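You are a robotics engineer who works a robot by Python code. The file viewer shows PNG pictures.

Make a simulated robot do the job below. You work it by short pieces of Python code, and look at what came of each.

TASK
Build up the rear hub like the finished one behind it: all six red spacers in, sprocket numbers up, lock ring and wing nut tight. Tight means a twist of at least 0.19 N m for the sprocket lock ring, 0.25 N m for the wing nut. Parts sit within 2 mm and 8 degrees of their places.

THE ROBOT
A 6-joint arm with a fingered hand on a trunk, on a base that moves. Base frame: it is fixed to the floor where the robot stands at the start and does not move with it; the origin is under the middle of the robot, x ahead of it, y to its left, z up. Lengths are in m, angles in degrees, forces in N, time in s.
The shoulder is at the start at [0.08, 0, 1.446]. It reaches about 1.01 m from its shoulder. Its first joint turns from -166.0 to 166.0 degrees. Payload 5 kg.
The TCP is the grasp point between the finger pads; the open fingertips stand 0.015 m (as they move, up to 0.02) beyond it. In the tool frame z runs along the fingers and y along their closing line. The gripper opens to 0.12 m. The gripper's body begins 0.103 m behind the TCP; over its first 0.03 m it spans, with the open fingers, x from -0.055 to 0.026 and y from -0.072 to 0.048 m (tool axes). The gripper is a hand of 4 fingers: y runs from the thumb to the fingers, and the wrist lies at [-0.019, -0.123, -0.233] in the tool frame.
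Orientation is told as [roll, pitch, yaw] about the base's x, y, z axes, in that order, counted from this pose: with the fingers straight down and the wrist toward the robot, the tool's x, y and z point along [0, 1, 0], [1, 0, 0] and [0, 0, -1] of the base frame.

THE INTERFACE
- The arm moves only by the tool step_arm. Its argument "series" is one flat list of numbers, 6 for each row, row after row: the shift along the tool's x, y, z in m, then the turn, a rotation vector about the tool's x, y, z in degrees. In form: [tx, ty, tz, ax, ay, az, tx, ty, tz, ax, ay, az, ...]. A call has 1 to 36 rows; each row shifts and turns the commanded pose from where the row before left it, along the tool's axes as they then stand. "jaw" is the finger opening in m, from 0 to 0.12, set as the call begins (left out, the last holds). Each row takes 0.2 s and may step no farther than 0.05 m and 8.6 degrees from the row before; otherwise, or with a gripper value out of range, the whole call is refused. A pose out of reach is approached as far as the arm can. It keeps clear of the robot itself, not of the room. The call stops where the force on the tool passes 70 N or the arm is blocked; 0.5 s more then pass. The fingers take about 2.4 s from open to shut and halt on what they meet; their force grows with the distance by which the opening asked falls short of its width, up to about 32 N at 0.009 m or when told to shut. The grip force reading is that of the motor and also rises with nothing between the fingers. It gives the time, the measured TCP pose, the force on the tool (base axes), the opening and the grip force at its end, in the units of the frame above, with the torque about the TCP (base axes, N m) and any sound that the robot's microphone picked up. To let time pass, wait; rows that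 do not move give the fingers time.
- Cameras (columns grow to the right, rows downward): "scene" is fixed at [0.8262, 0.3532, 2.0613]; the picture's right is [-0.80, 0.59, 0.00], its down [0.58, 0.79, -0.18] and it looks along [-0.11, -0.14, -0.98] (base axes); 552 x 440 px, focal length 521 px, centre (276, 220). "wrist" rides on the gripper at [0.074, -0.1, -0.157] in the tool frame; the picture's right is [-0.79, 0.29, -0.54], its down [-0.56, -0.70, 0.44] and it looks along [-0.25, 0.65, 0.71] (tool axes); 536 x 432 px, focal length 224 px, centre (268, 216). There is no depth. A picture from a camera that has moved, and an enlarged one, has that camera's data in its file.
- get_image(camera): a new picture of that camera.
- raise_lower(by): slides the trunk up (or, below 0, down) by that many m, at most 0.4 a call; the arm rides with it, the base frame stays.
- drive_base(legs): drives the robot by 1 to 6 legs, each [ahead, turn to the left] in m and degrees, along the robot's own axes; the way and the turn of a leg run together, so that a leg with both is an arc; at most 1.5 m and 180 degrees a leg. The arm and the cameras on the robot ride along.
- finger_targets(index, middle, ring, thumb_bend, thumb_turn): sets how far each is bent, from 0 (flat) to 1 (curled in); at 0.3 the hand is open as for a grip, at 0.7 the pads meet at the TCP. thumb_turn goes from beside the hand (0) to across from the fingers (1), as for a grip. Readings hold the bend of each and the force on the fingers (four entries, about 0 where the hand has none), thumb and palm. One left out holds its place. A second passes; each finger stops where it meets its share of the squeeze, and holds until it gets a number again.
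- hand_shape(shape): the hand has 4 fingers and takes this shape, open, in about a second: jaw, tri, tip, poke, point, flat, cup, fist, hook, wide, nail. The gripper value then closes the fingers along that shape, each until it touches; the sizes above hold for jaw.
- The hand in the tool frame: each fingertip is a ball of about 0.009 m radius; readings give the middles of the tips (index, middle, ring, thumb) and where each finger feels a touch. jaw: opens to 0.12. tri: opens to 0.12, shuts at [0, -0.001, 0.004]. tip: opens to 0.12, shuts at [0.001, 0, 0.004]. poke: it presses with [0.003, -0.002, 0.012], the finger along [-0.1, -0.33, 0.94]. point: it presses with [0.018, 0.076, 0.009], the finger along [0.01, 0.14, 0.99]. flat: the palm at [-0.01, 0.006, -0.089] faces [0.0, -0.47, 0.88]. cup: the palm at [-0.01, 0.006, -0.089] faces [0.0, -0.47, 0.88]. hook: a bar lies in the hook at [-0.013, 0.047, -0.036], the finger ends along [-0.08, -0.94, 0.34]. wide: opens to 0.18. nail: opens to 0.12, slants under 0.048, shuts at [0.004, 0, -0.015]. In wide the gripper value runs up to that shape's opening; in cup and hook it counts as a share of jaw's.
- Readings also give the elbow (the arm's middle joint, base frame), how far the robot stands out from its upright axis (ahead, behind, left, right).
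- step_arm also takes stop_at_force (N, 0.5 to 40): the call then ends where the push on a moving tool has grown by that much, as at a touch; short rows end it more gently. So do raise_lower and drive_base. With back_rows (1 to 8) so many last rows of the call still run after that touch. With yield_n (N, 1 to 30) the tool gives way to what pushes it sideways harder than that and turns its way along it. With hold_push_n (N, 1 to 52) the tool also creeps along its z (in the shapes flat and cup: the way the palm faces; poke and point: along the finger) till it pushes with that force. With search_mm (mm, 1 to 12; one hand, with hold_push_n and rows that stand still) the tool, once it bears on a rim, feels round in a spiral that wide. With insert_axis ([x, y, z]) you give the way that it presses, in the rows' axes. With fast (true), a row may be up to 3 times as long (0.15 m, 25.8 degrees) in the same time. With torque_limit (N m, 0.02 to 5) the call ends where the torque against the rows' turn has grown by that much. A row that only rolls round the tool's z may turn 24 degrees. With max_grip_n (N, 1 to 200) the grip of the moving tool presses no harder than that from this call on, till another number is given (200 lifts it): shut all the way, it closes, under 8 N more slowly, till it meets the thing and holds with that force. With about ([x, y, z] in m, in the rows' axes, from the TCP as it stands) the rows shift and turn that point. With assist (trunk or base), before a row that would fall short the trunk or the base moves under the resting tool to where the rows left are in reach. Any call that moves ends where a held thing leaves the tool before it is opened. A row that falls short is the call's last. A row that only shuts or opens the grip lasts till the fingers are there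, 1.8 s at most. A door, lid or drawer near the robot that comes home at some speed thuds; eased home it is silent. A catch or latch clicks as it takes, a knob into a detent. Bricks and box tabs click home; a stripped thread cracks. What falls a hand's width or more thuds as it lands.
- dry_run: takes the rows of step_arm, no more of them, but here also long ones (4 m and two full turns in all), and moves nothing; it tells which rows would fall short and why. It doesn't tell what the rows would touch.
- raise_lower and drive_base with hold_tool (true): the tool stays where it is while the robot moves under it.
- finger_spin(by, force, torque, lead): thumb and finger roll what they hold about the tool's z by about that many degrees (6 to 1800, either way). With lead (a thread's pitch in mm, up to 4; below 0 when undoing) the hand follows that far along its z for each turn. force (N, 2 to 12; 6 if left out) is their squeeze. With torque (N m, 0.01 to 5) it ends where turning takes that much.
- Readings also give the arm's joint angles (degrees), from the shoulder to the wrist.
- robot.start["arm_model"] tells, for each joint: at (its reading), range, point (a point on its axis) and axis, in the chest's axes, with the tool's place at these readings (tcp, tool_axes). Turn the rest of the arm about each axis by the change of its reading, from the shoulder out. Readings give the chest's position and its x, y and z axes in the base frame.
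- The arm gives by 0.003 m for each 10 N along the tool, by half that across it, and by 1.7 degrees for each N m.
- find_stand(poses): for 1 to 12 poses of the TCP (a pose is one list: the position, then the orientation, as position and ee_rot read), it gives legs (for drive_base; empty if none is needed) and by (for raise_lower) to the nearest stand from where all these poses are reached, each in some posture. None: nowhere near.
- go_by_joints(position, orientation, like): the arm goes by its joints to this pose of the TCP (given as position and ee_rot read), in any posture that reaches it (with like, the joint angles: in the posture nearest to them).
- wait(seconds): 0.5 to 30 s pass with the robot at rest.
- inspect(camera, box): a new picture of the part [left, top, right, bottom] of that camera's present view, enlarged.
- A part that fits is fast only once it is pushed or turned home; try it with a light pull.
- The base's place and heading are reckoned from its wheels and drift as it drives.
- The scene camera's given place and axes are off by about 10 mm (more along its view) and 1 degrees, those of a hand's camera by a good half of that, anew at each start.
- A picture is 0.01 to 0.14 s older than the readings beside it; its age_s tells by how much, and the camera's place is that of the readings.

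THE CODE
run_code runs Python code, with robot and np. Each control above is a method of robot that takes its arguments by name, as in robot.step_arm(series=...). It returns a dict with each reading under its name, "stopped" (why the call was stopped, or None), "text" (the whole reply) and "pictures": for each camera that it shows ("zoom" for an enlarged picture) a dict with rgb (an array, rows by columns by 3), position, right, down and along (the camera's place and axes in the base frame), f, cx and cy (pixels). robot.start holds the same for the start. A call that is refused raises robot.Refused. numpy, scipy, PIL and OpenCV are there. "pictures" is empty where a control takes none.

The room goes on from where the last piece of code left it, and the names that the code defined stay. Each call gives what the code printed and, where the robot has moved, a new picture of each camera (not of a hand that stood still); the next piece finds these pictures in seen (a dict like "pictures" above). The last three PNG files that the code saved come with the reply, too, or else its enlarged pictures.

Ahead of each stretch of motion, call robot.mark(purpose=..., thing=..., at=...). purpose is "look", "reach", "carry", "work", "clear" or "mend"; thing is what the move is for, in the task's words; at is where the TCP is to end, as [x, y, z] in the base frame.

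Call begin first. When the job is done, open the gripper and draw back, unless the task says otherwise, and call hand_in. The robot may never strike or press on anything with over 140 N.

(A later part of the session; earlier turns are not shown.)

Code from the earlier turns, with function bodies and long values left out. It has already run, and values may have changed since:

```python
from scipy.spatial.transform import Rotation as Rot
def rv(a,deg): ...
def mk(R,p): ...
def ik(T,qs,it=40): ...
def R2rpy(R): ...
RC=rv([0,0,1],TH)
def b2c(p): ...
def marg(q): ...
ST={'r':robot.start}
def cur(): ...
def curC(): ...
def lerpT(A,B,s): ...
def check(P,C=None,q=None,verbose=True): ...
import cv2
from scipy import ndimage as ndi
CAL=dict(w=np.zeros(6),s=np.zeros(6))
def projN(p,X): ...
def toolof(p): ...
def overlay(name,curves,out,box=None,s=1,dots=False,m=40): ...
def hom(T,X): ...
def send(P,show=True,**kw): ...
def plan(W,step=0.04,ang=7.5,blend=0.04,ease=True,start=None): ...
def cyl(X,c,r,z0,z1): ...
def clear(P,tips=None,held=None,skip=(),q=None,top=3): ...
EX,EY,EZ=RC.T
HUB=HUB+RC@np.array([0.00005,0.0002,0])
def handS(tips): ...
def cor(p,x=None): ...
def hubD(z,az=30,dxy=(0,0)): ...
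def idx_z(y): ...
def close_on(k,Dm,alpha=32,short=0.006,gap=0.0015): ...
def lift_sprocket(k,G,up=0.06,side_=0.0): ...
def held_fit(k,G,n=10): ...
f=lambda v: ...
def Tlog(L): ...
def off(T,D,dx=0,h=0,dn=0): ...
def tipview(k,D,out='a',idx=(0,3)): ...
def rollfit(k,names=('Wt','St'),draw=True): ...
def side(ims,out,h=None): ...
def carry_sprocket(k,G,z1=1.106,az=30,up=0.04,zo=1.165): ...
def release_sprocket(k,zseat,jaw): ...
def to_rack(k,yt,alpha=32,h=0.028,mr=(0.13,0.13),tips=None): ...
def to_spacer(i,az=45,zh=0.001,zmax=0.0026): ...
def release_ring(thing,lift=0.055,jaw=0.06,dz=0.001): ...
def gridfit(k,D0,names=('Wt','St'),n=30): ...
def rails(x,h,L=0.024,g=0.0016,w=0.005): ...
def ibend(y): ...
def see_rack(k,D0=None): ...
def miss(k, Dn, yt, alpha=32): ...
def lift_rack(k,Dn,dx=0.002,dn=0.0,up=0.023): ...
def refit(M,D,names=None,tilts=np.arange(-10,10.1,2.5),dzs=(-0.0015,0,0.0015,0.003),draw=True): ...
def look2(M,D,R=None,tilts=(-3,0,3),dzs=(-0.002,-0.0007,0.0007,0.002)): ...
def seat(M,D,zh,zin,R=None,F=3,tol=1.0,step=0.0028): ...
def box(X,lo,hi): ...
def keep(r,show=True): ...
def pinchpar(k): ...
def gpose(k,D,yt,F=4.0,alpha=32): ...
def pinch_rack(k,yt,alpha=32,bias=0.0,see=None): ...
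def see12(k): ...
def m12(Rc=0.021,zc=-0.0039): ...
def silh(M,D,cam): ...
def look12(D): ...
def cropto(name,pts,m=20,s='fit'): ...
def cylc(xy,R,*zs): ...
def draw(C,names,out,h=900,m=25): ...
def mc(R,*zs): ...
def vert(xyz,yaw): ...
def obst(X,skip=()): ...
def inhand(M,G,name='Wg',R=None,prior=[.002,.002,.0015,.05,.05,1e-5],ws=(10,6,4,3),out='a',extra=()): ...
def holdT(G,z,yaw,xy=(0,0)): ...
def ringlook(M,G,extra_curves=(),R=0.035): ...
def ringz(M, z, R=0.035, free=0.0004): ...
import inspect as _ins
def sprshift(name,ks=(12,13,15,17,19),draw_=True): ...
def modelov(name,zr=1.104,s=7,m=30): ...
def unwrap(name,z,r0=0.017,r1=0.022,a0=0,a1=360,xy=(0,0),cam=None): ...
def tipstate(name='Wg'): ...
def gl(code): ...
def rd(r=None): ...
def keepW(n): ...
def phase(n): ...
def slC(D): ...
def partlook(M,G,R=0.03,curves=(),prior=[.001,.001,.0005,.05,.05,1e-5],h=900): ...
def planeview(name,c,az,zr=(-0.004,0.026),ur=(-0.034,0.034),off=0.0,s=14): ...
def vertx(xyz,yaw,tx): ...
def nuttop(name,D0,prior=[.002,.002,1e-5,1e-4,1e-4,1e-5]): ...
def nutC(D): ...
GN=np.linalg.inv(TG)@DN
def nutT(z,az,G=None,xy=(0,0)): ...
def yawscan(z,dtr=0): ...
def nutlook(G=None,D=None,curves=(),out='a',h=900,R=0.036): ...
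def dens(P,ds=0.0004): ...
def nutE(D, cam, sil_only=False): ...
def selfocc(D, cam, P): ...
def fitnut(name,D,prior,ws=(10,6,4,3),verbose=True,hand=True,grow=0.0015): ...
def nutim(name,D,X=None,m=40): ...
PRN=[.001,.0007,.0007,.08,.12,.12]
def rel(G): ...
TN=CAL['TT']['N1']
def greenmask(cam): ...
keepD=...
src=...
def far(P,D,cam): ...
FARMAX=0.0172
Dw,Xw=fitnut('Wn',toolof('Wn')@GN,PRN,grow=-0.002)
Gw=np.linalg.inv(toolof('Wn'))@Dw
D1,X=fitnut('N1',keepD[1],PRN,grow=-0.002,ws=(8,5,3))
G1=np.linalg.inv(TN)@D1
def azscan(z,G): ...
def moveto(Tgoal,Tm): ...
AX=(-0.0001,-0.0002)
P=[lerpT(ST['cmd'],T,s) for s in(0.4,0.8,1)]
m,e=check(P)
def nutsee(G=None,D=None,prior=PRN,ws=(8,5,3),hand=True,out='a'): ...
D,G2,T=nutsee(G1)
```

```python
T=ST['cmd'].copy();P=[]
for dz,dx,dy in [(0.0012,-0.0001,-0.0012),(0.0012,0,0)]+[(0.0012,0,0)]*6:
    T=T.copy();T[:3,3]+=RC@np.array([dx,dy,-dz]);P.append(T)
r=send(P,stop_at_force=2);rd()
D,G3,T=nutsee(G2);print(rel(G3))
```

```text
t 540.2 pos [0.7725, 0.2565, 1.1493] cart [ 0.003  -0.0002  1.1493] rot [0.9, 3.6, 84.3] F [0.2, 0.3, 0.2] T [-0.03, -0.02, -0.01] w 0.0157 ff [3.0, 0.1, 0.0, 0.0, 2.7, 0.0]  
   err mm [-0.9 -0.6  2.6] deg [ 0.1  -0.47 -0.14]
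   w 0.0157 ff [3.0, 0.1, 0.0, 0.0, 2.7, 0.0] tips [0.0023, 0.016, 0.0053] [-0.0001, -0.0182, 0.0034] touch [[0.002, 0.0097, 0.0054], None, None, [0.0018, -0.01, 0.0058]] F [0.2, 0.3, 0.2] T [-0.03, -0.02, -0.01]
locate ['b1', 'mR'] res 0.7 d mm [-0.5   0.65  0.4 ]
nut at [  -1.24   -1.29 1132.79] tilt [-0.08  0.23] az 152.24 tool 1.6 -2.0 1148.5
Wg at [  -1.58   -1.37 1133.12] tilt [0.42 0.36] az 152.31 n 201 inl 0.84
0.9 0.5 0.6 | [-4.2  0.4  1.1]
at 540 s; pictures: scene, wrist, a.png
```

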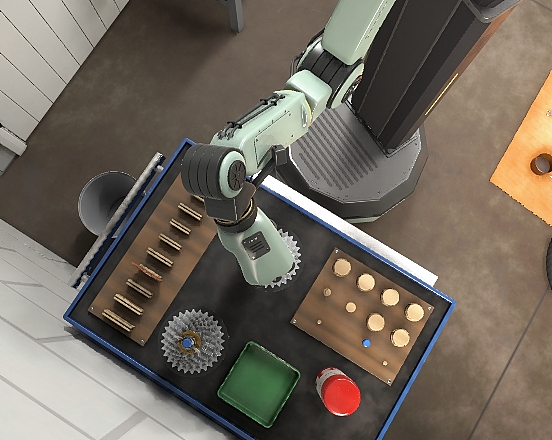

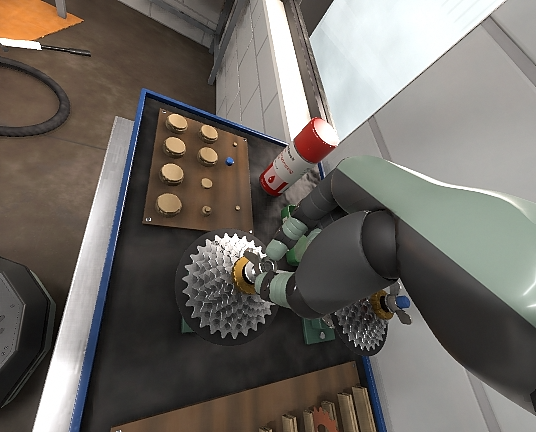

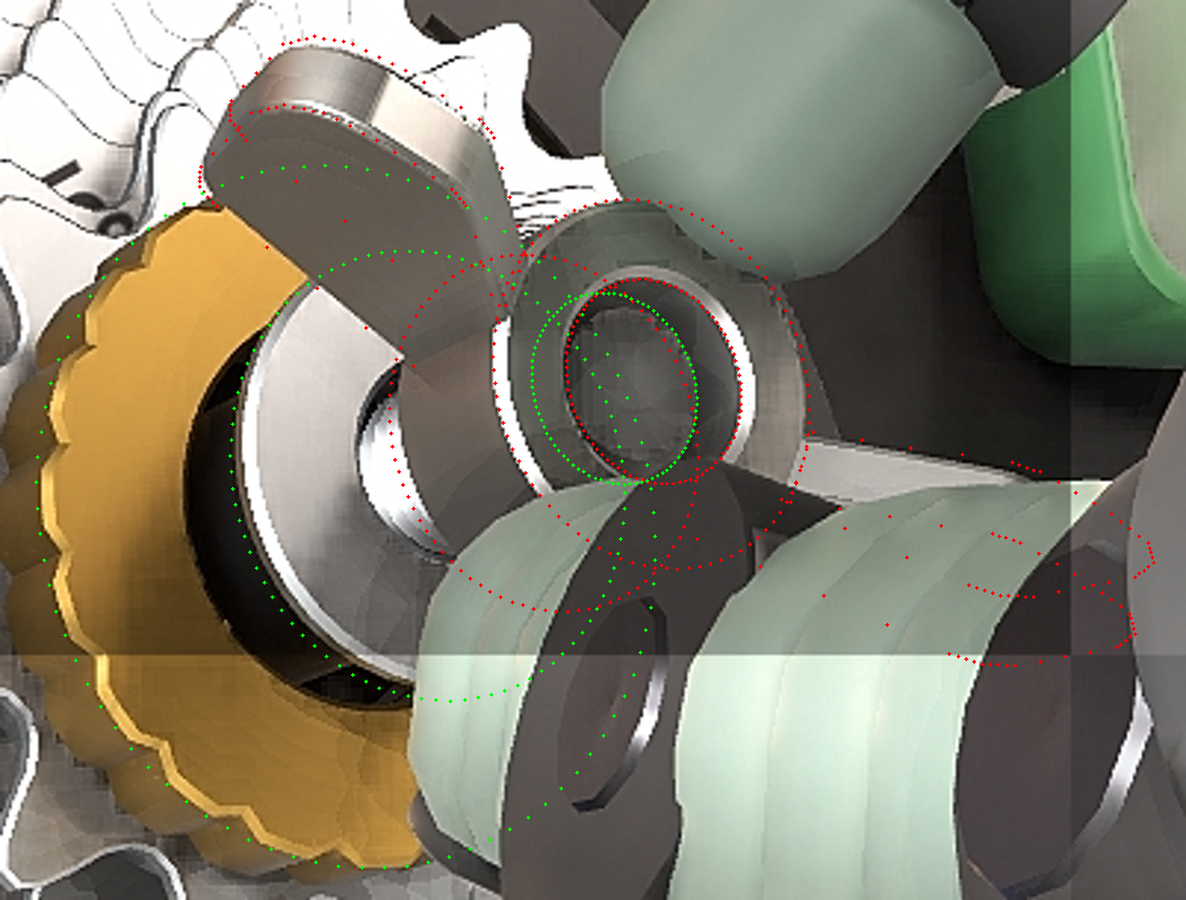

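```python
T=ST['cmd'].copy();P=[]
for dz,dx,dy in [(0.0015,0.0003,0.0003)]*2+[(0.0015,0,0)]*8:
    T=T.copy();T[:3,3]+=RC@np.array([dx,dy,-dz]);P.append(T)
r=send(P,stop_at_force=2);rd()
D,G3,T=nutsee(G2);print(rel(G3))
```

```text
t 542.2 pos [0.7703, 0.2563, 1.1409] cart [0.0009 0.0004 1.1409] rot [0.9, 3.6, 84.3] F [0.1, -1.1, 1.2] T [-0.02, 0.02, -0.03] w 0.0136 ff [3.7, 0.0, 0.1, 0.1, 4.1, 0.0] STOP stopped in row 8: the force on the tool changed by as much as was asked; the commanded pose now lies on the row's line, as far along as the tool got
   w 0.0136 ff [3.7, 0.0, 0.1, 0.1, 4.1, 0.0] tips [0.0023, 0.016, 0.0053] [-0.0011, -0.017, 0.0042] touch [[0.002, 0.0089, 0.0053], None, None, [0.001, -0.0096, 0.0052]] F [0.1, -1.1, 1.2] T [-0.02, 0.02, -0.03]
locate ['b1', 'mR'] res 0.3 d mm [ 0.31 -0.11 -0.02]
nut at [  -1.16   -0.69 1125.76] tilt [-0.09  0.28] az 152.23 tool 1.7 -1.3 1141.5
Wg at [  -1.21   -0.65 1125.77] tilt [-0.17  0.59] az 152.91 n 200 inl 0.76
0.8 0.2 0.3 | [-4.3  1.   1.7]
at 542 s; pictures: scene, wrist, a.png
```

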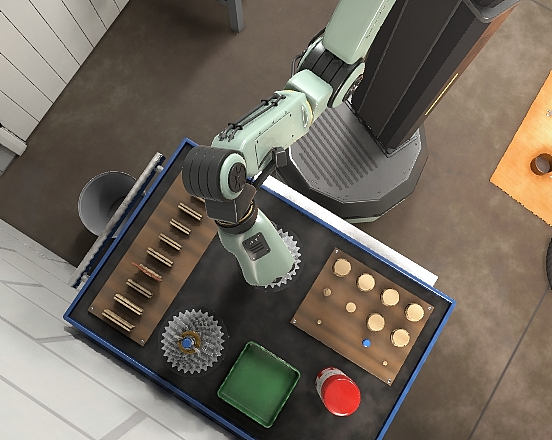

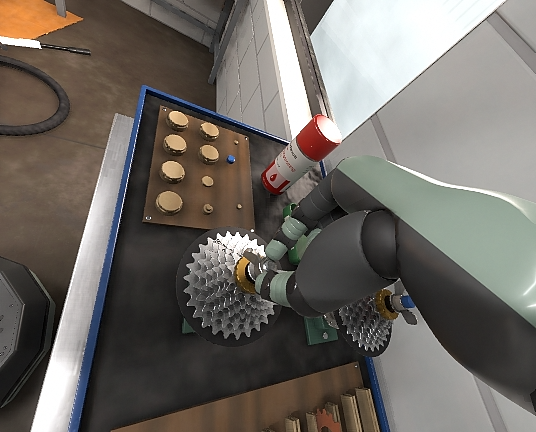

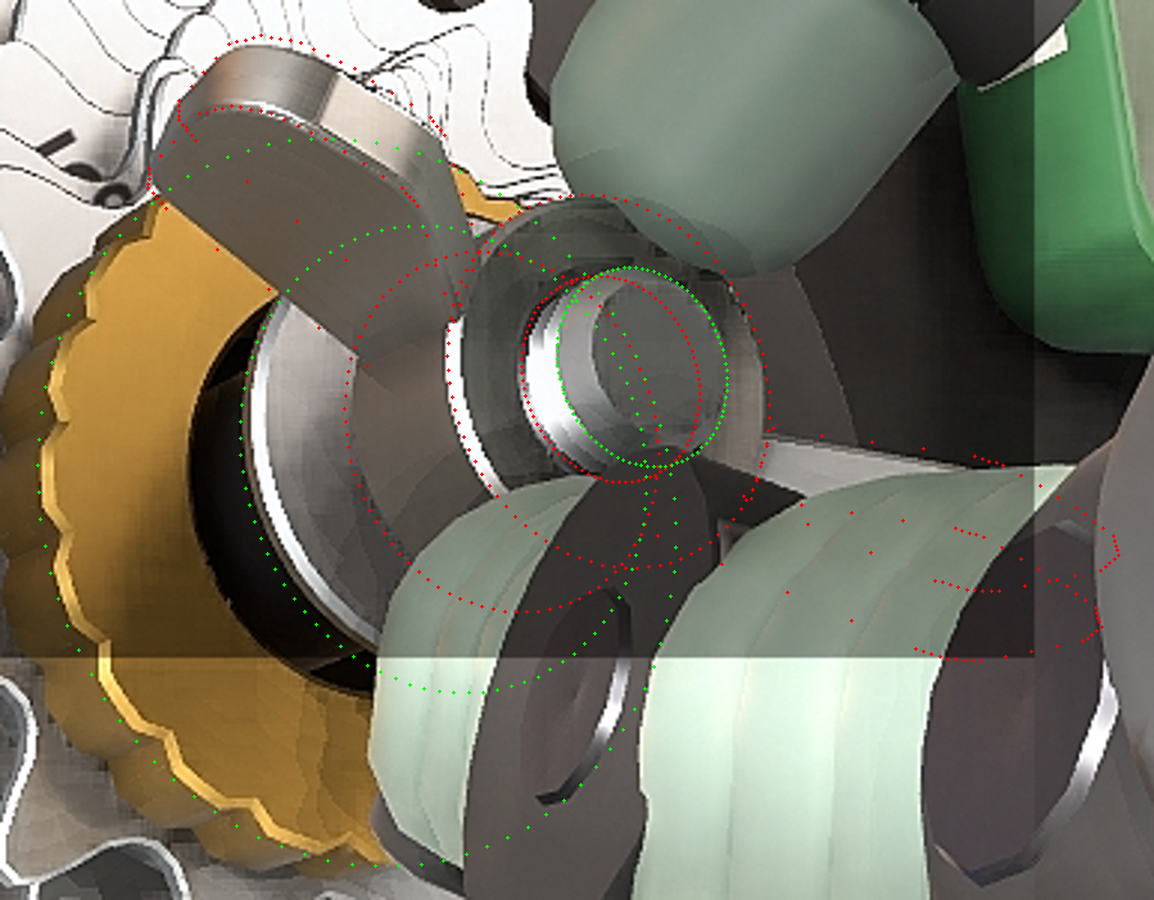

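```python
G4=G3.copy();top=hom(G4,np.array([[0,0,0.0113]]))[0];print(f(top));G4[:3,3]+=np.array([0.0017,-0.0004,0.0053])-top
S0=ST['cmd'].copy();c=(S0@G4)[:3,3];print(f(b2c(c)))
def turnabout(S,c,deg,dz=0):
    R=rv([0,0,1],deg);return mk(R,c-R@c+dz*EZ)@S
angs=np.r_[3,8,np.arange(15,106,7.5),110,112]
P=[turnabout(S0,c,-a,-a/360*0.0015) for a in angs]
m,e=check(P);assert m>0.5 and e<1e-3
robot.mark(purpose='work',thing='wing nut',at=[float(x) for x in P[-1][:3,3]])
r=send(P,hold_push_n=1.5,torque_limit=0.1);rd()
D,G5,T=nutsee(G3);print(rel(G5))
```

```text
2.9 -0.4 4.5
-1.0 0.6 1124.4
rows 17 margin 4 err 0.0 maxdq 7.0 end q [ -38.   20.  111.  -32. -111.   49.]
t 546.1 pos [0.7686, 0.254, 1.1424] cart [-0.0016 -0.001   1.1424] rot [0.9, 3.2, -27.5] F [-2.0, -2.6, 2.4] T [0.01, 0.04, 0.02] w 0.015 ff [3.1, 0.0, 0.0, 0.0, 4.6, 0.0]  
   w 0.015 ff [3.1, 0.0, 0.0, 0.0, 4.6, 0.0] tips [0.0023, 0.0146, 0.0057] [0.0003, -0.0162, 0.0028] touch [[0.0011, 0.008, 0.007], None, None, [0.0002, -0.0099, 0.0076]] F [-2.0, -2.6, 2.4] T [0.01, 0.04, 0.02]
locate ['b1', 'b4', 'mL'] res 0.5 d mm [ 1.54  0.18 -0.25]
nut at [   0.19    1.16 1126.76] tilt [0.34 0.16] az 40.91 tool -1.6 -1.2 1142.5
Wg at [  -0.2     1.29 1126.1 ] tilt [-1.85  2.04] az 37.98 n 159 inl 0.6
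0.5 0.5 -0.3 | [-7.1  0.4 -1.2]
at 546 s; pictures: scene, wrist, a.png
```

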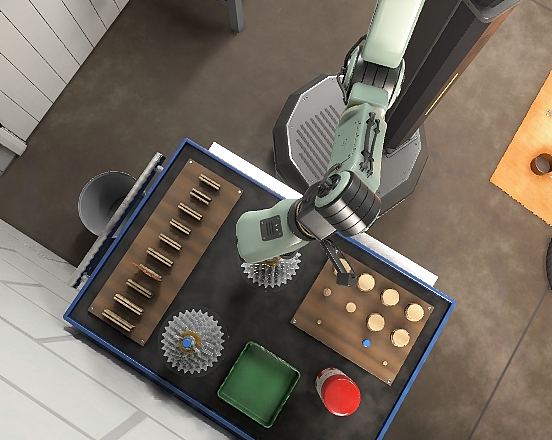

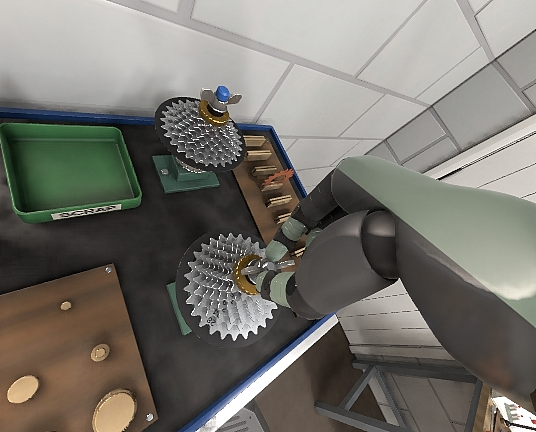

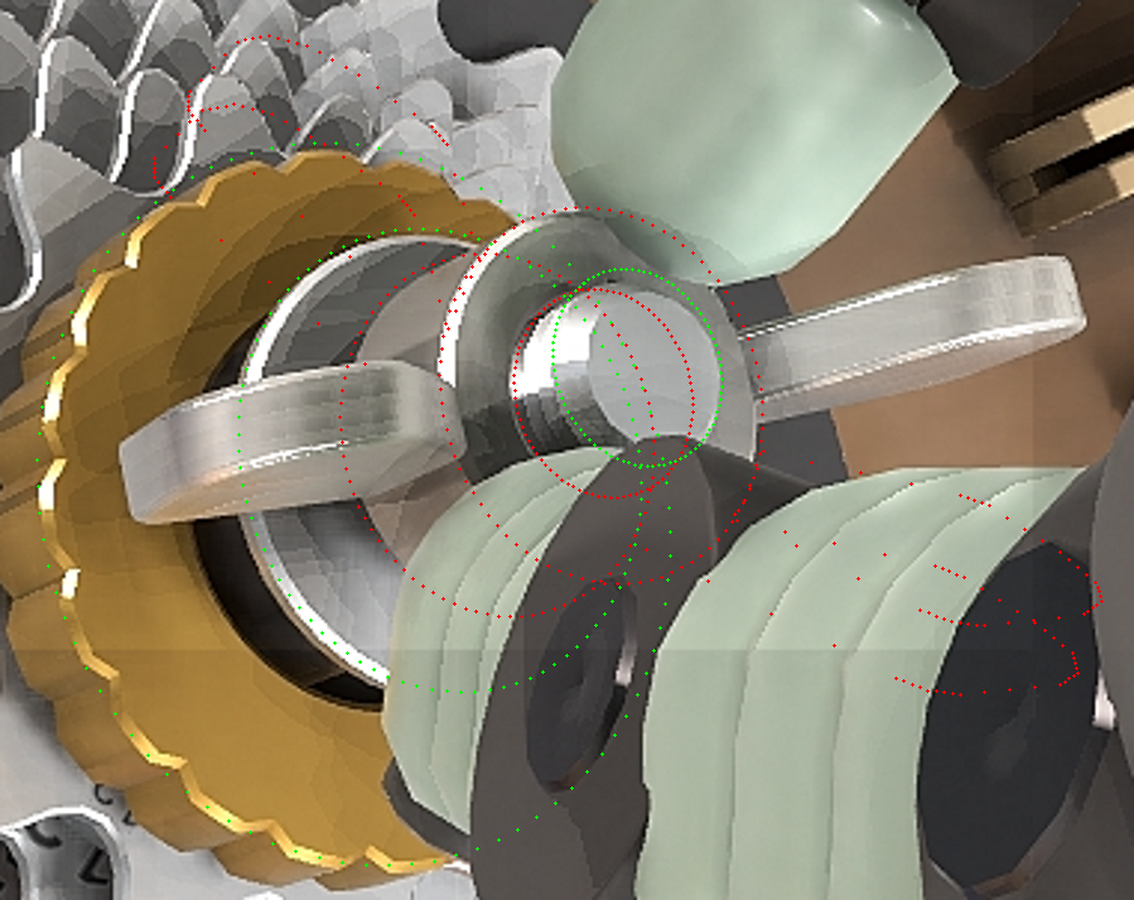

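```python
def nutscore(name,D,img):
    cam=cor(name);E=nutE(D,cam);P=np.vstack(E);tg=np.vstack([np.gradient(projN(cam,hom(D,e)),axis=0) for e in E]);N=np.c_[tg[:,1],-tg[:,0]];N/=np.linalg.norm(N,axis=1)[:,None]+1e-9
    U=projN(cam,hom(D,P))-.5;a=np.stack([ndi.map_coordinates(img[...,c],(U+1.5*N).T[::-1],order=1) for c in range(3)],1);b=np.stack([ndi.map_coordinates(img[...,c],(U-1.5*N).T[::-1],order=1) for c in range(3)],1)
    return np.minimum(np.linalg.norm(a-b,axis=1),30).mean()
def nutmeas(z0,az=None,new=True,dzs=(-0.002,-0.001,0,0.001,0.002),out='a'):
    global FARMAX
    if new: nutlook(D=hubD(z0+0.008,0,AX),out=None,R=0.04)
    img=cv2.GaussianBlur(cor('Wg')['rgb'].astype(np.float32),(0,0),1.2)
    azs=np.arange(0,180,2.5) if az is None else az+np.arange(-15,15.1,2.5)
    sc=sorted([(nutscore('Wg',hubD(z0+dz,a,AX),img),a,dz) for a in azs for dz in dzs],reverse=True);print([tuple(np.round(s,4)) for s in sc[:3]])
    FARMAX=0.03;D,X=fitnut('Wg',hubD(z0+sc[0][2],sc[0][1],AX),[.0003,.0003,.002,.004,.004,.1],grow=-0.002,ws=(7,4,3))
    C=[np.vstack([np.linspace(c[:-1],c[1:],4,endpoint=False).reshape(-1,3) if len(c)<30 else c for c in nutC(D)]),np.vstack(cylc(AX,0.004,1.1391)+cylc(AX,0.0125,1.118)+cylc(AX,0.02,1.109))]
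    if out: side([overlay('Wg',C,None,s='fit',m=12,dots=True)],out,h=900)
    return D
D=nutmeas(1.1245)
```

```text
locate ['b1', 'b4', 'mL'] res 0.5 d mm [ 1.54  0.18 -0.25]
nut at [  -0.1   -0.2 1132.5] tilt [0. 0.] az 0.00 tool -1.6 -1.2 1142.5
[(np.float64(17.807), np.float64(77.5), np.float64(-0.002)), (np.float64(17.7271), np.float64(80.0), np.float64(-0.001)), (np.float64(17.0735), np.float64(77.5), np.float64(-0.001))]
Wg at [  -0.56   -0.07 1123.17] tilt [0.14 0.04] az 77.38 n 179 inl 0.63
at 546 s; pictures: a.png
```

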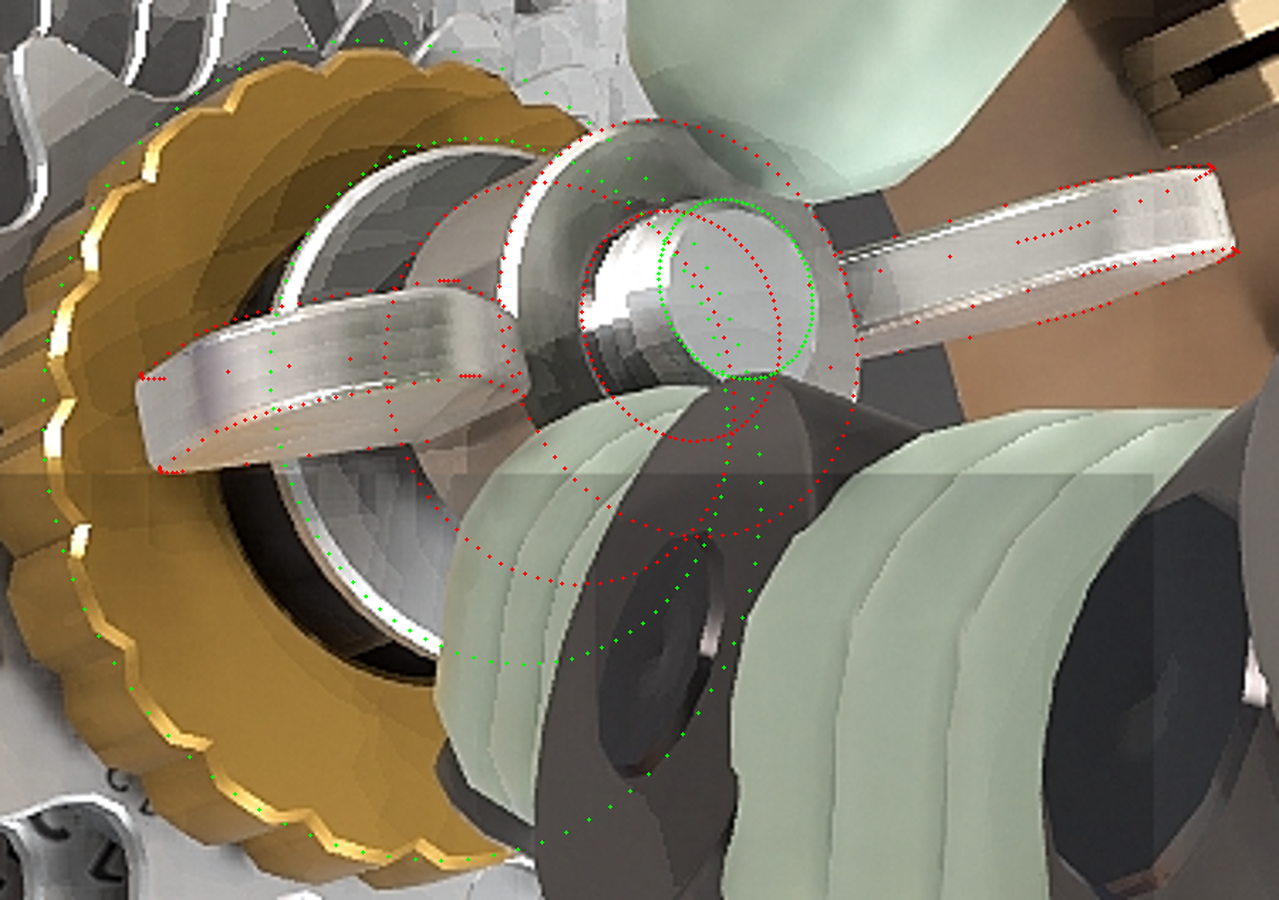

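```python
keepW('N2');DN2=D.copy()
MXY=(0.21,-0.0398);ims=[]
for n in('V1','V2'):
    img=cv2.GaussianBlur(cor(n)['rgb'].astype(np.float32),(0,0),1.0)
    sc=sorted([(nutscore(n,hubD(z,a,MXY),img),a,z) for a in np.arange(40,140,4.) for z in np.arange(1.116,1.1215,0.0007)],reverse=True);print(sc[0])
    D,X=fitnut(n,hubD(sc[0][2],sc[0][1],MXY),[.0003,.0003,.002,.004,.004,.1],hand=False,ws=(4,3,2))
    ims.append(overlay(n,nutC(D)+cylc(MXY,0.0125,1.1182)+cylc(MXY,0.02,1.109),None,s='fit',m=20))
side(ims,'a',h=800)
```

```text
(np.float32(25.714838), np.float64(80.0), np.float64(1.1187999999999998))
V1 at [ 209.98  -40.   1118.68] tilt [ 0.02 -0.03] az 85.95 n 354 inl 0.76
(np.float32(23.180712), np.float64(88.0), np.float64(1.1180999999999999))
V2 at [ 209.98  -39.55 1118.26] tilt [-0.02 -0.04] az 88.84 n 328 inl 0.58
at 546 s; pictures: a.png
```

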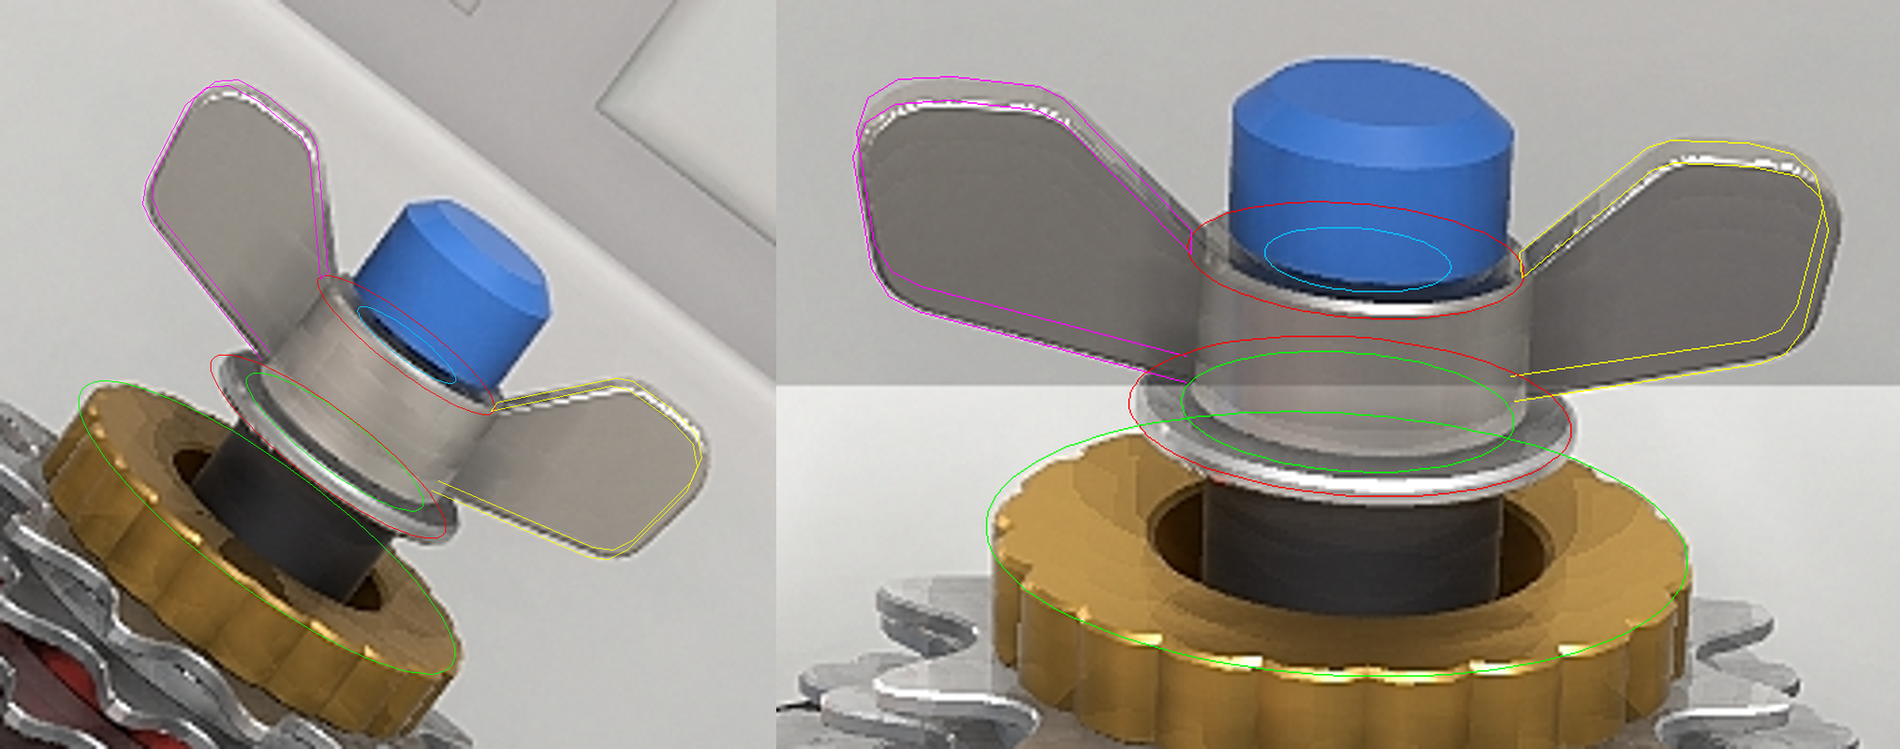

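```python
TIx=np.array([0.0003,0.0392,0.005]);RS=0.0245;ZF=1.1328
def stirT(az,yaw,r=RS,z=ZF,ti=None):
    ti=TIx if ti is None else ti
    T=vert([AX[0]+r*np.cos(np.radians(az)),AX[1]+r*np.sin(np.radians(az)),z],yaw);T[:3,3]-=T[:3,:3]@ti;return T
Tm=lerpT(CAL['TT']['N2'],cur(),0.4);OFF=ST['cmd'][:3,3]-Tm[:3,3];print(f(OFF))
def withoff(T): T=T.copy();T[:3,3]+=OFF;return T
S0=ST['cmd'].copy();S1=withoff(stirT(-52,-24))
P=[lerpT(S0,S1,s) for s in(0.0,0.15,0.4,0.7,1.0)]
azs=-52-np.cumsum([10,20]+[30]*22+[25,20,10]);print(azs[-1])
P+=[withoff(stirT(a,min(30,-24+5*(i+1)),z=ZF-0.001*i/26)) for i,a in enumerate(azs)]
m,e=check(P);assert m>0.5 and e<1e-3
tipsS=[list(TIx),[-0.011,-0.004,-0.054],[-0.033,-0.008,-0.063],[0,-0.0395,0.003]]
clear(P[5:],tips=tipsS,top=4)
S=handS(tipsS);S=S[9:];dm=9
for T in P[5:]:
    X=(hom(T,S[:,:3])-HUB)@RC;dm=min(dm,(cyl(X,AX,0.027,1.118,1.144)-S[:,3]).min())
print('rest of hand to wing sweep mm',round(dm*1000,1),len(P))
```

```text
-0.0 0.1 -0.0
-797
rows 32 margin 4 err 0.0 maxdq 6.1 end q [-21.  10. 124.   5. -97.  -6.]
clear: [(('hand', 'axle'), 7.5, 15), (('hand', 'st10'), 13.2, 26), (('hand', 'st9'), 22.2, 26), (('hand', 'body'), 24.3, 26)]
rest of hand to wing sweep mm 15.2 32
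at 546 s; pictures: none, as the robot has not moved
```

```python
robot.mark(purpose='work',thing='wing nut',at=[float(x) for x in P[-1][:3,3]])
r=send(P,jaw=0.06,max_grip_n=200);rd()
D=nutmeas(1.1205,dzs=(-0.002,-0.001,0,0.001,0.002,0.003));T=CAL['TT']['Wg']
p=b2c(hom(T,np.array([r['fingertips'][0]]))[0]);print('index r',round(np.hypot(*p[:2])*1000,1),'az',round(np.degrees(np.arctan2(p[1],p[0])),1),'z',round(p[2],4))
```

```text
t 554.4 pos [0.7514, 0.2174, 1.1367] cart [-0.0317 -0.028   1.1367] rot [-0.1, 0.3, 29.7] F [1.5, 2.0, 1.4] T [0.0, -0.01, 0.02] w 0.0614 ff [1.7, 0.0, 0.1, 0.1, 0.0, 0.0]  
   err mm [ 1.8  1.1 -0.1] deg [-0.14  0.29 -0.3 ]
   w 0.0614 ff [1.7, 0.0, 0.1, 0.1, 0.0, 0.0] tips [-0.0014, 0.0404, 0.0048] [0.0001, -0.0403, 0.0024] touch [[0.0001, 0.033, 0.0052], None, None, None] F [1.5, 2.0, 1.4] T [0.0, -0.01, 0.02]
locate ['rnl', 'b1', 'b3', 'b4', 'mL'] res 0.5 d mm [ 0.64 -0.95  0.6 ]
nut at [  -0.1   -0.2 1128.5] tilt [0. 0.] az 0.00 tool -32.9 -29.2 1137.0
[(np.float64(25.5826), np.float64(87.5), np.float64(0.0)), (np.float64(20.851), np.float64(90.0), np.float64(0.0)), (np.float64(19.5446), np.float64(90.0), np.float64(0.001))]
Wg at [  -0.51    0.02 1120.87] tilt [0.13 0.1 ] az 87.72 n 350 inl 0.62
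index r 26.9 az -74.1 z 1.1319
at 554 s; pictures: scene, wrist, a.png
```

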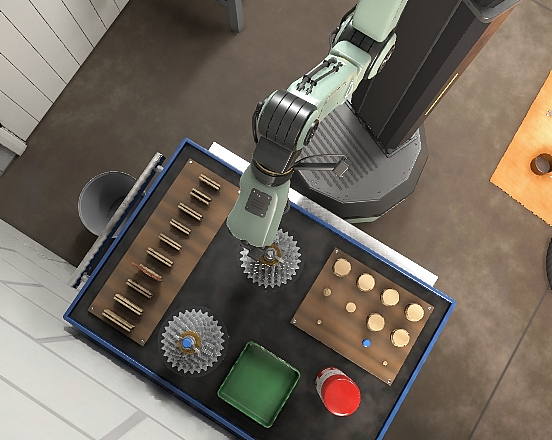

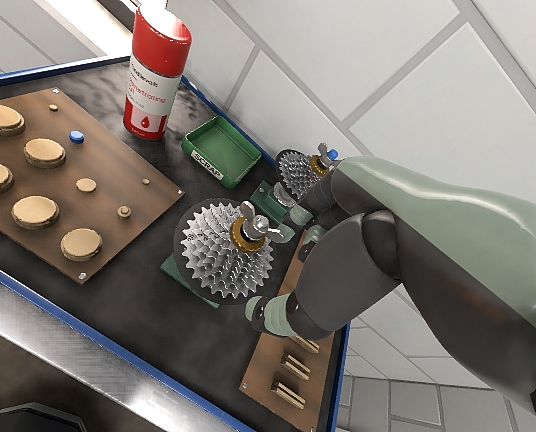

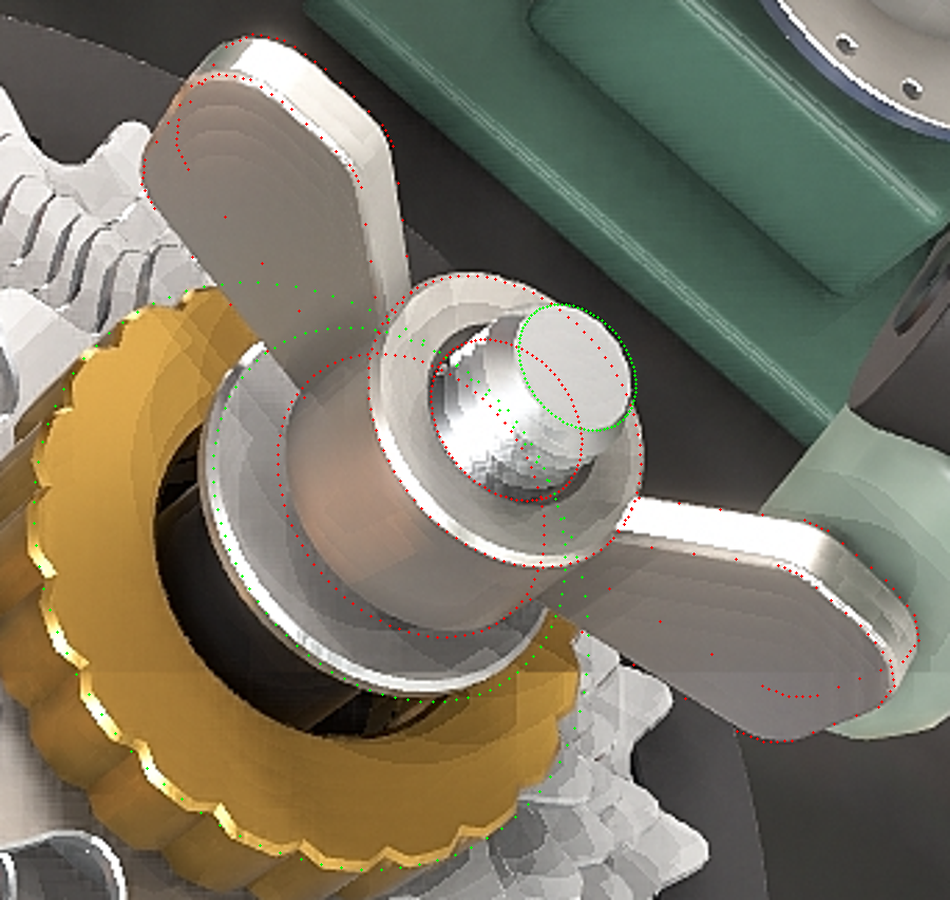

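```python
TIx=np.array([0.0,0.0400,0.005]);RS=0.0225
azs=-77-np.cumsum([10,20]+[30]*11+[25,15]);print(azs[-1])
P=[withoff(stirT(a,30,r=RS,z=1.1315-0.0005*i/14)) for i,a in enumerate(azs)]
m,e=check(P);assert m>0.5 and e<1e-3
r=send(P);rd()
def idxpos():
    T=CAL['TT']['Wg'];p=b2c(hom(T,np.array([ST['r']['fingertips'][0]]))[0]);print('index r',round(np.hypot(*p[:2])*1000,1),'az',round(np.degrees(np.arctan2(p[1],p[0])),1),'z',round(p[2],4))
D=nutmeas(1.1195,dzs=(-0.002,-0.001,0,0.001,0.002));idxpos()
```

```text
-477
rows 15 margin 17 err 0.0 maxdq 1.9 end q [-22.   7. 127.   5. -98.  -6.]
t 558.0 pos [0.7365, 0.2125, 1.135] cart [-0.0473 -0.0268  1.135 ] rot [-0.1, 0.3, 29.6] F [1.8, 0.7, 0.4] T [0.0, 0.0, -0.07] w 0.0603 ff [1.8, 0.0, 0.0, 0.1, 0.0, 0.0]  
   err mm [ 2.7 -1.7 -1. ] deg [-0.14  0.29 -0.4 ]
   w 0.0603 ff [1.8, 0.0, 0.0, 0.1, 0.0, 0.0] tips [-0.0003, 0.0388, 0.0054] [0.0001, -0.0403, 0.0024] touch [[0.0053, 0.0344, 0.0049], None, None, None] F [1.8, 0.7, 0.4] T [0.0, 0.0, -0.07]
locate ['rnl', 'rnr', 'b1', 'b3', 'b4', 'mL'] res 0.8 d mm [0.8  1.82 0.22]
nut at [  -0.1   -0.2 1127.5] tilt [0. 0.] az 0.00 tool -48.9 -26.7 1136.2
[(np.float64(25.7683), np.float64(45.0), np.float64(0.0)), (np.float64(22.845), np.float64(47.5), np.float64(0.001)), (np.float64(21.3228), np.float64(47.5), np.float64(0.0))]
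Wg at [  -0.29    0.05 1119.99] tilt [ 0.02 -0.18] az 45.65 n 289 inl 0.71
index r 24.8 az -114.6 z 1.1306
at 558 s; pictures: scene, wrist, a.png
```

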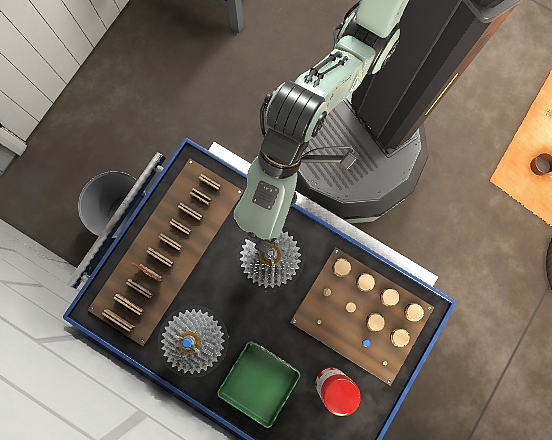

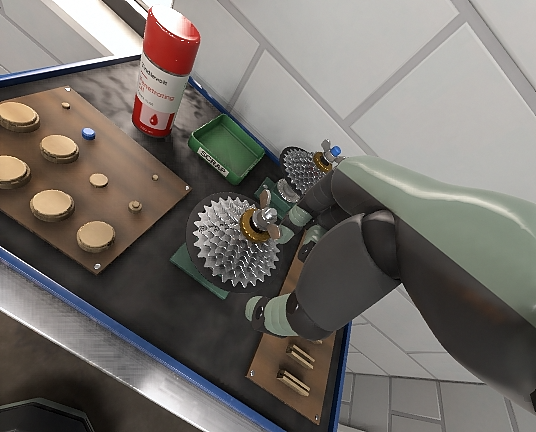

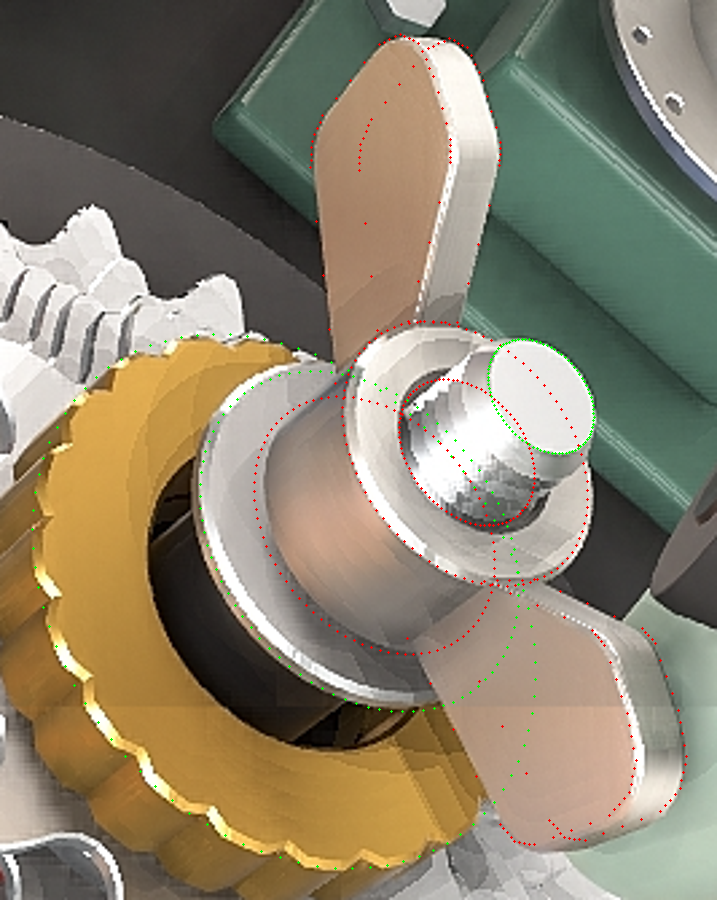

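```python
azs=-117-np.cumsum([15]+[30]*28);print(azs[-1])
P=[withoff(stirT(a,30,r=RS,z=1.1312-0.0005*i/28)) for i,a in enumerate(azs)]
m,e=check(P);assert m>0.5 and e<1e-3
r=send(P,stop_at_force=6);rd()
D=nutmeas(1.1185,dzs=(-0.002,-0.001,0,0.001,0.002));idxpos()
```

```text
-972
rows 29 margin 17 err 0.0 maxdq 1.9 end q [-29.   8. 126.   1. -97.  -1.]
t 567.8 pos [0.7445, 0.2555, 1.135] cart [-0.0232  0.0097  1.135 ] rot [0.1, 0.4, 30.2] F [0.1, 0.6, 0.7] T [0.03, 0.02, 0.08] w 0.0641 ff [0.5, 0.0, 0.1, 0.1, 0.1, 0.1] STOP stopped in row 21: the force on the tool changed by as much as was asked; the commanded pose now lies on the row's line, as far along as the tool got
   w 0.0641 ff [0.5, 0.0, 0.1, 0.1, 0.1, 0.1] tips [-0.001, 0.0422, 0.005] [0.0001, -0.0403, 0.0024] touch [[-0.0093, 0.0432, 0.0034], None, None, None] F [0.1, 0.6, 0.7] T [0.03, 0.02, 0.08]
locate ['rnl', 'b1', 'b3', 'b4', 'mL'] res 0.7 d mm [ 0.66  1.08 -0.61]
nut at [  -0.1   -0.2 1126.5] tilt [0. 0.] az 0.00 tool -22.8 8.5 1136.3
[(np.float64(22.5836), np.float64(7.5), np.float64(0.0)), (np.float64(19.2504), np.float64(10.0), np.float64(0.0)), (np.float64(19.0642), np.float64(7.5), np.float64(-0.001))]
Wg at [  -0.16   -0.08 1118.37] tilt [ 0.05 -0.07] az 8.10 n 260 inl 0.7
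index r 23.0 az 33.7 z 1.1309
at 568 s; pictures: scene, wrist, a.png
```

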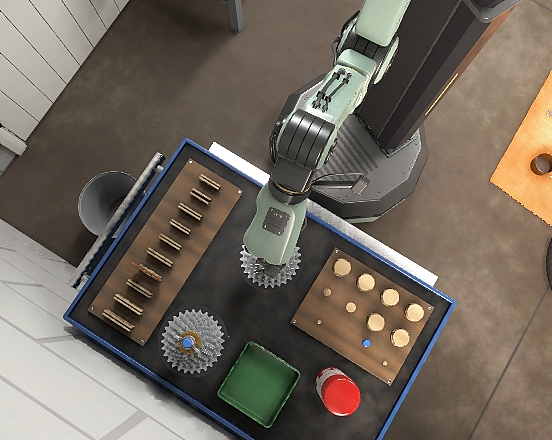

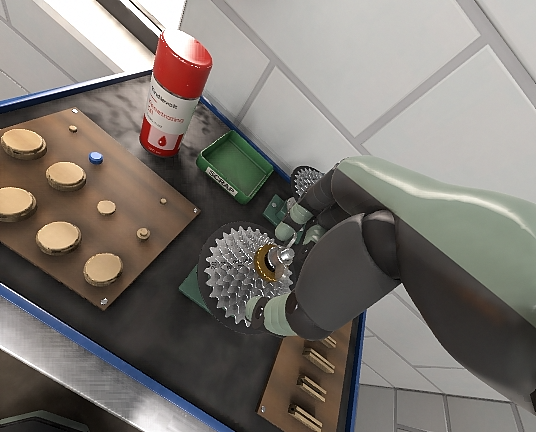

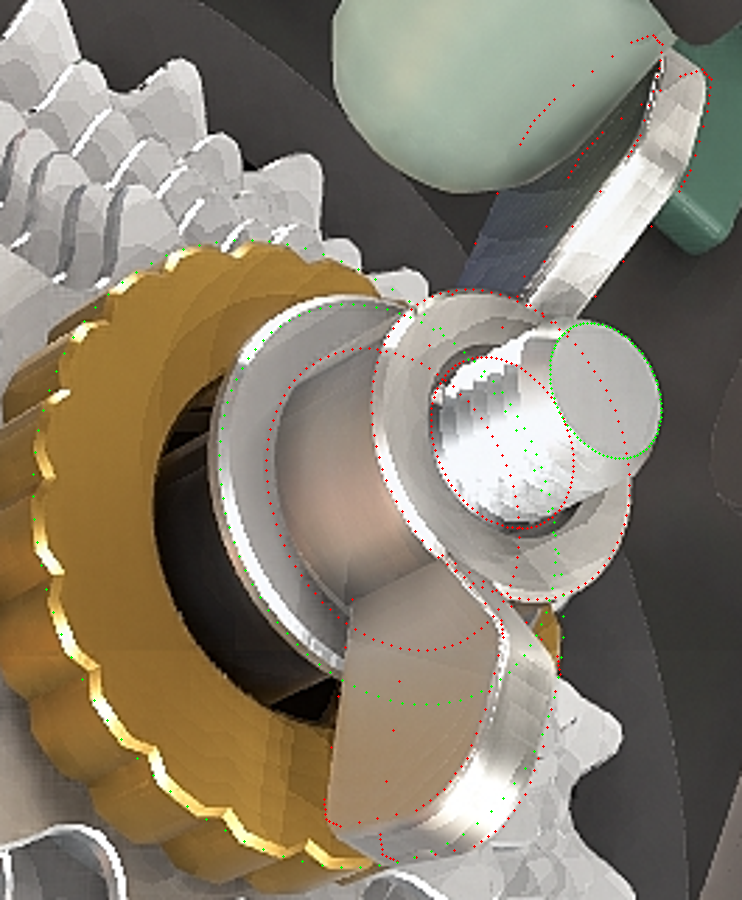

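```python
Tm=lerpT(CAL['TT']['Wg'],cur(),0.3);OFF=ST['cmd'][:3,3]-Tm[:3,3];print(f(OFF))
yw=8.1+36+22.88
A=withoff(vert([AX[0],AX[1],1.1355],yw))
B=lerpT(ST['cmd'],A,0.5);B[:3,3]+=RC@np.array([0,0.003,0])
P=plan([B,A],step=0.01,ang=7.5,blend=0.01)
for T in P:
    t=(hom(T,np.array([[-0.001,0.041,0.005],[0,-0.0403,0.003]]))-HUB)@RC
    e=np.array([np.cos(np.radians(8.1)),np.sin(np.radians(8.1))]);n=np.array([-e[1],e[0]])
    print([(round(x[:2]@e*1000),round(x[:2]@n*1000)) for x in t])
m,e=check(P);assert m>0.5 and e<1e-3
robot.mark(purpose='work',thing='wing nut',at=[float(x) for x in A[:3,3]])
r=send(P);rd()
r=send([P[-1]]*4,jaw=0.024,max_grip_n=12);rd()
D=nutmeas(1.1184,az=8,dzs=(0,));idxpos()
T=CAL['TT']['Wg'];print(f(b2c(T[:3,3])),[f(hom(np.linalg.inv(D)@T,np.array([r['fingertips'][i]]))[0]) for i in(0,3)])
```

```text
-0.6 0.7 -0.9
[(21, 13), (-60, 11)]
[(24, 16), (-56, 6)]
[(28, 19), (-51, 0)]
[(30, 22), (-46, -7)]
[(32, 23), (-40, -15)]
[(33, 24), (-35, -20)]
[(33, 24), (-33, -23)]
rows 7 margin 14 err 0.0 maxdq 6.8 end q [ -17.   19.  110.   28. -101.  -37.]
t 569.6 pos [0.7718, 0.2552, 1.1366] cart [ 0.0018 -0.0011  1.1366] rot [-0.2, 0.2, 67.0] F [0.4, 0.6, 0.2] T [-0.01, -0.01, 0.0] w 0.0603 ff [0.1, 0.0, 0.1, 0.1, 0.0, 0.0]  
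   err mm [ 2.2 -1.8  2. ] deg [-0.28  0.    0.02]
   w 0.0603 ff [0.1, 0.0, 0.1, 0.1, 0.0, 0.0] tips [0.0008, 0.0392, 0.0049] [0.0001, -0.0403, 0.0024] touch [None, None, None, None] F [0.4, 0.6, 0.2] T [-0.01, -0.01, 0.0]
t 571.4 pos [0.7715, 0.2551, 1.1363] cart [ 0.0015 -0.0011  1.1363] rot [-0.1, 0.2, 66.9] F [0.3, 0.3, 0.5] T [0.01, 0.04, -0.02] w 0.0222 ff [0.0, 0.0, 0.0, 0.0, 0.1, 0.0]  
   err mm [ 1.9 -1.8  1.7] deg [-0.21  0.07 -0.08]
   w 0.0222 ff [0.0, 0.0, 0.0, 0.0, 0.1, 0.0] tips [0.001, 0.0203, 0.0045] [-0.0008, -0.0229, 0.0037] touch [None, None, None, None] F [0.0, -0.21, 0.09] T [0.01, 0.04, -0.02]
locate ['b1', 'b2', 'b4'] res 0.5 d mm [ 0.09 -0.55 -0.14]
nut at [  -0.1   -0.2 1126.4] tilt [0. 0.] az 0.00 tool 1.4 -1.6 1135.9
[(np.float64(21.8261), np.float64(8.0), np.float64(0.0)), (np.float64(17.2964), np.float64(10.5), np.float64(0.0)), (np.float64(17.2338), np.float64(18.0), np.float64(0.0))]
Wg at [  -0.17    0.38 1119.11] tilt [-0.07 -0.07] az 9.04 n 218 inl 0.61
index r 20.2 az 40.8 z 1.1312
1.4 -1.6 1135.9 ['17.3 10.2 12.1', '-17.1 -15.9 13.2']
at 571 s; pictures: scene, wrist, a.png
```

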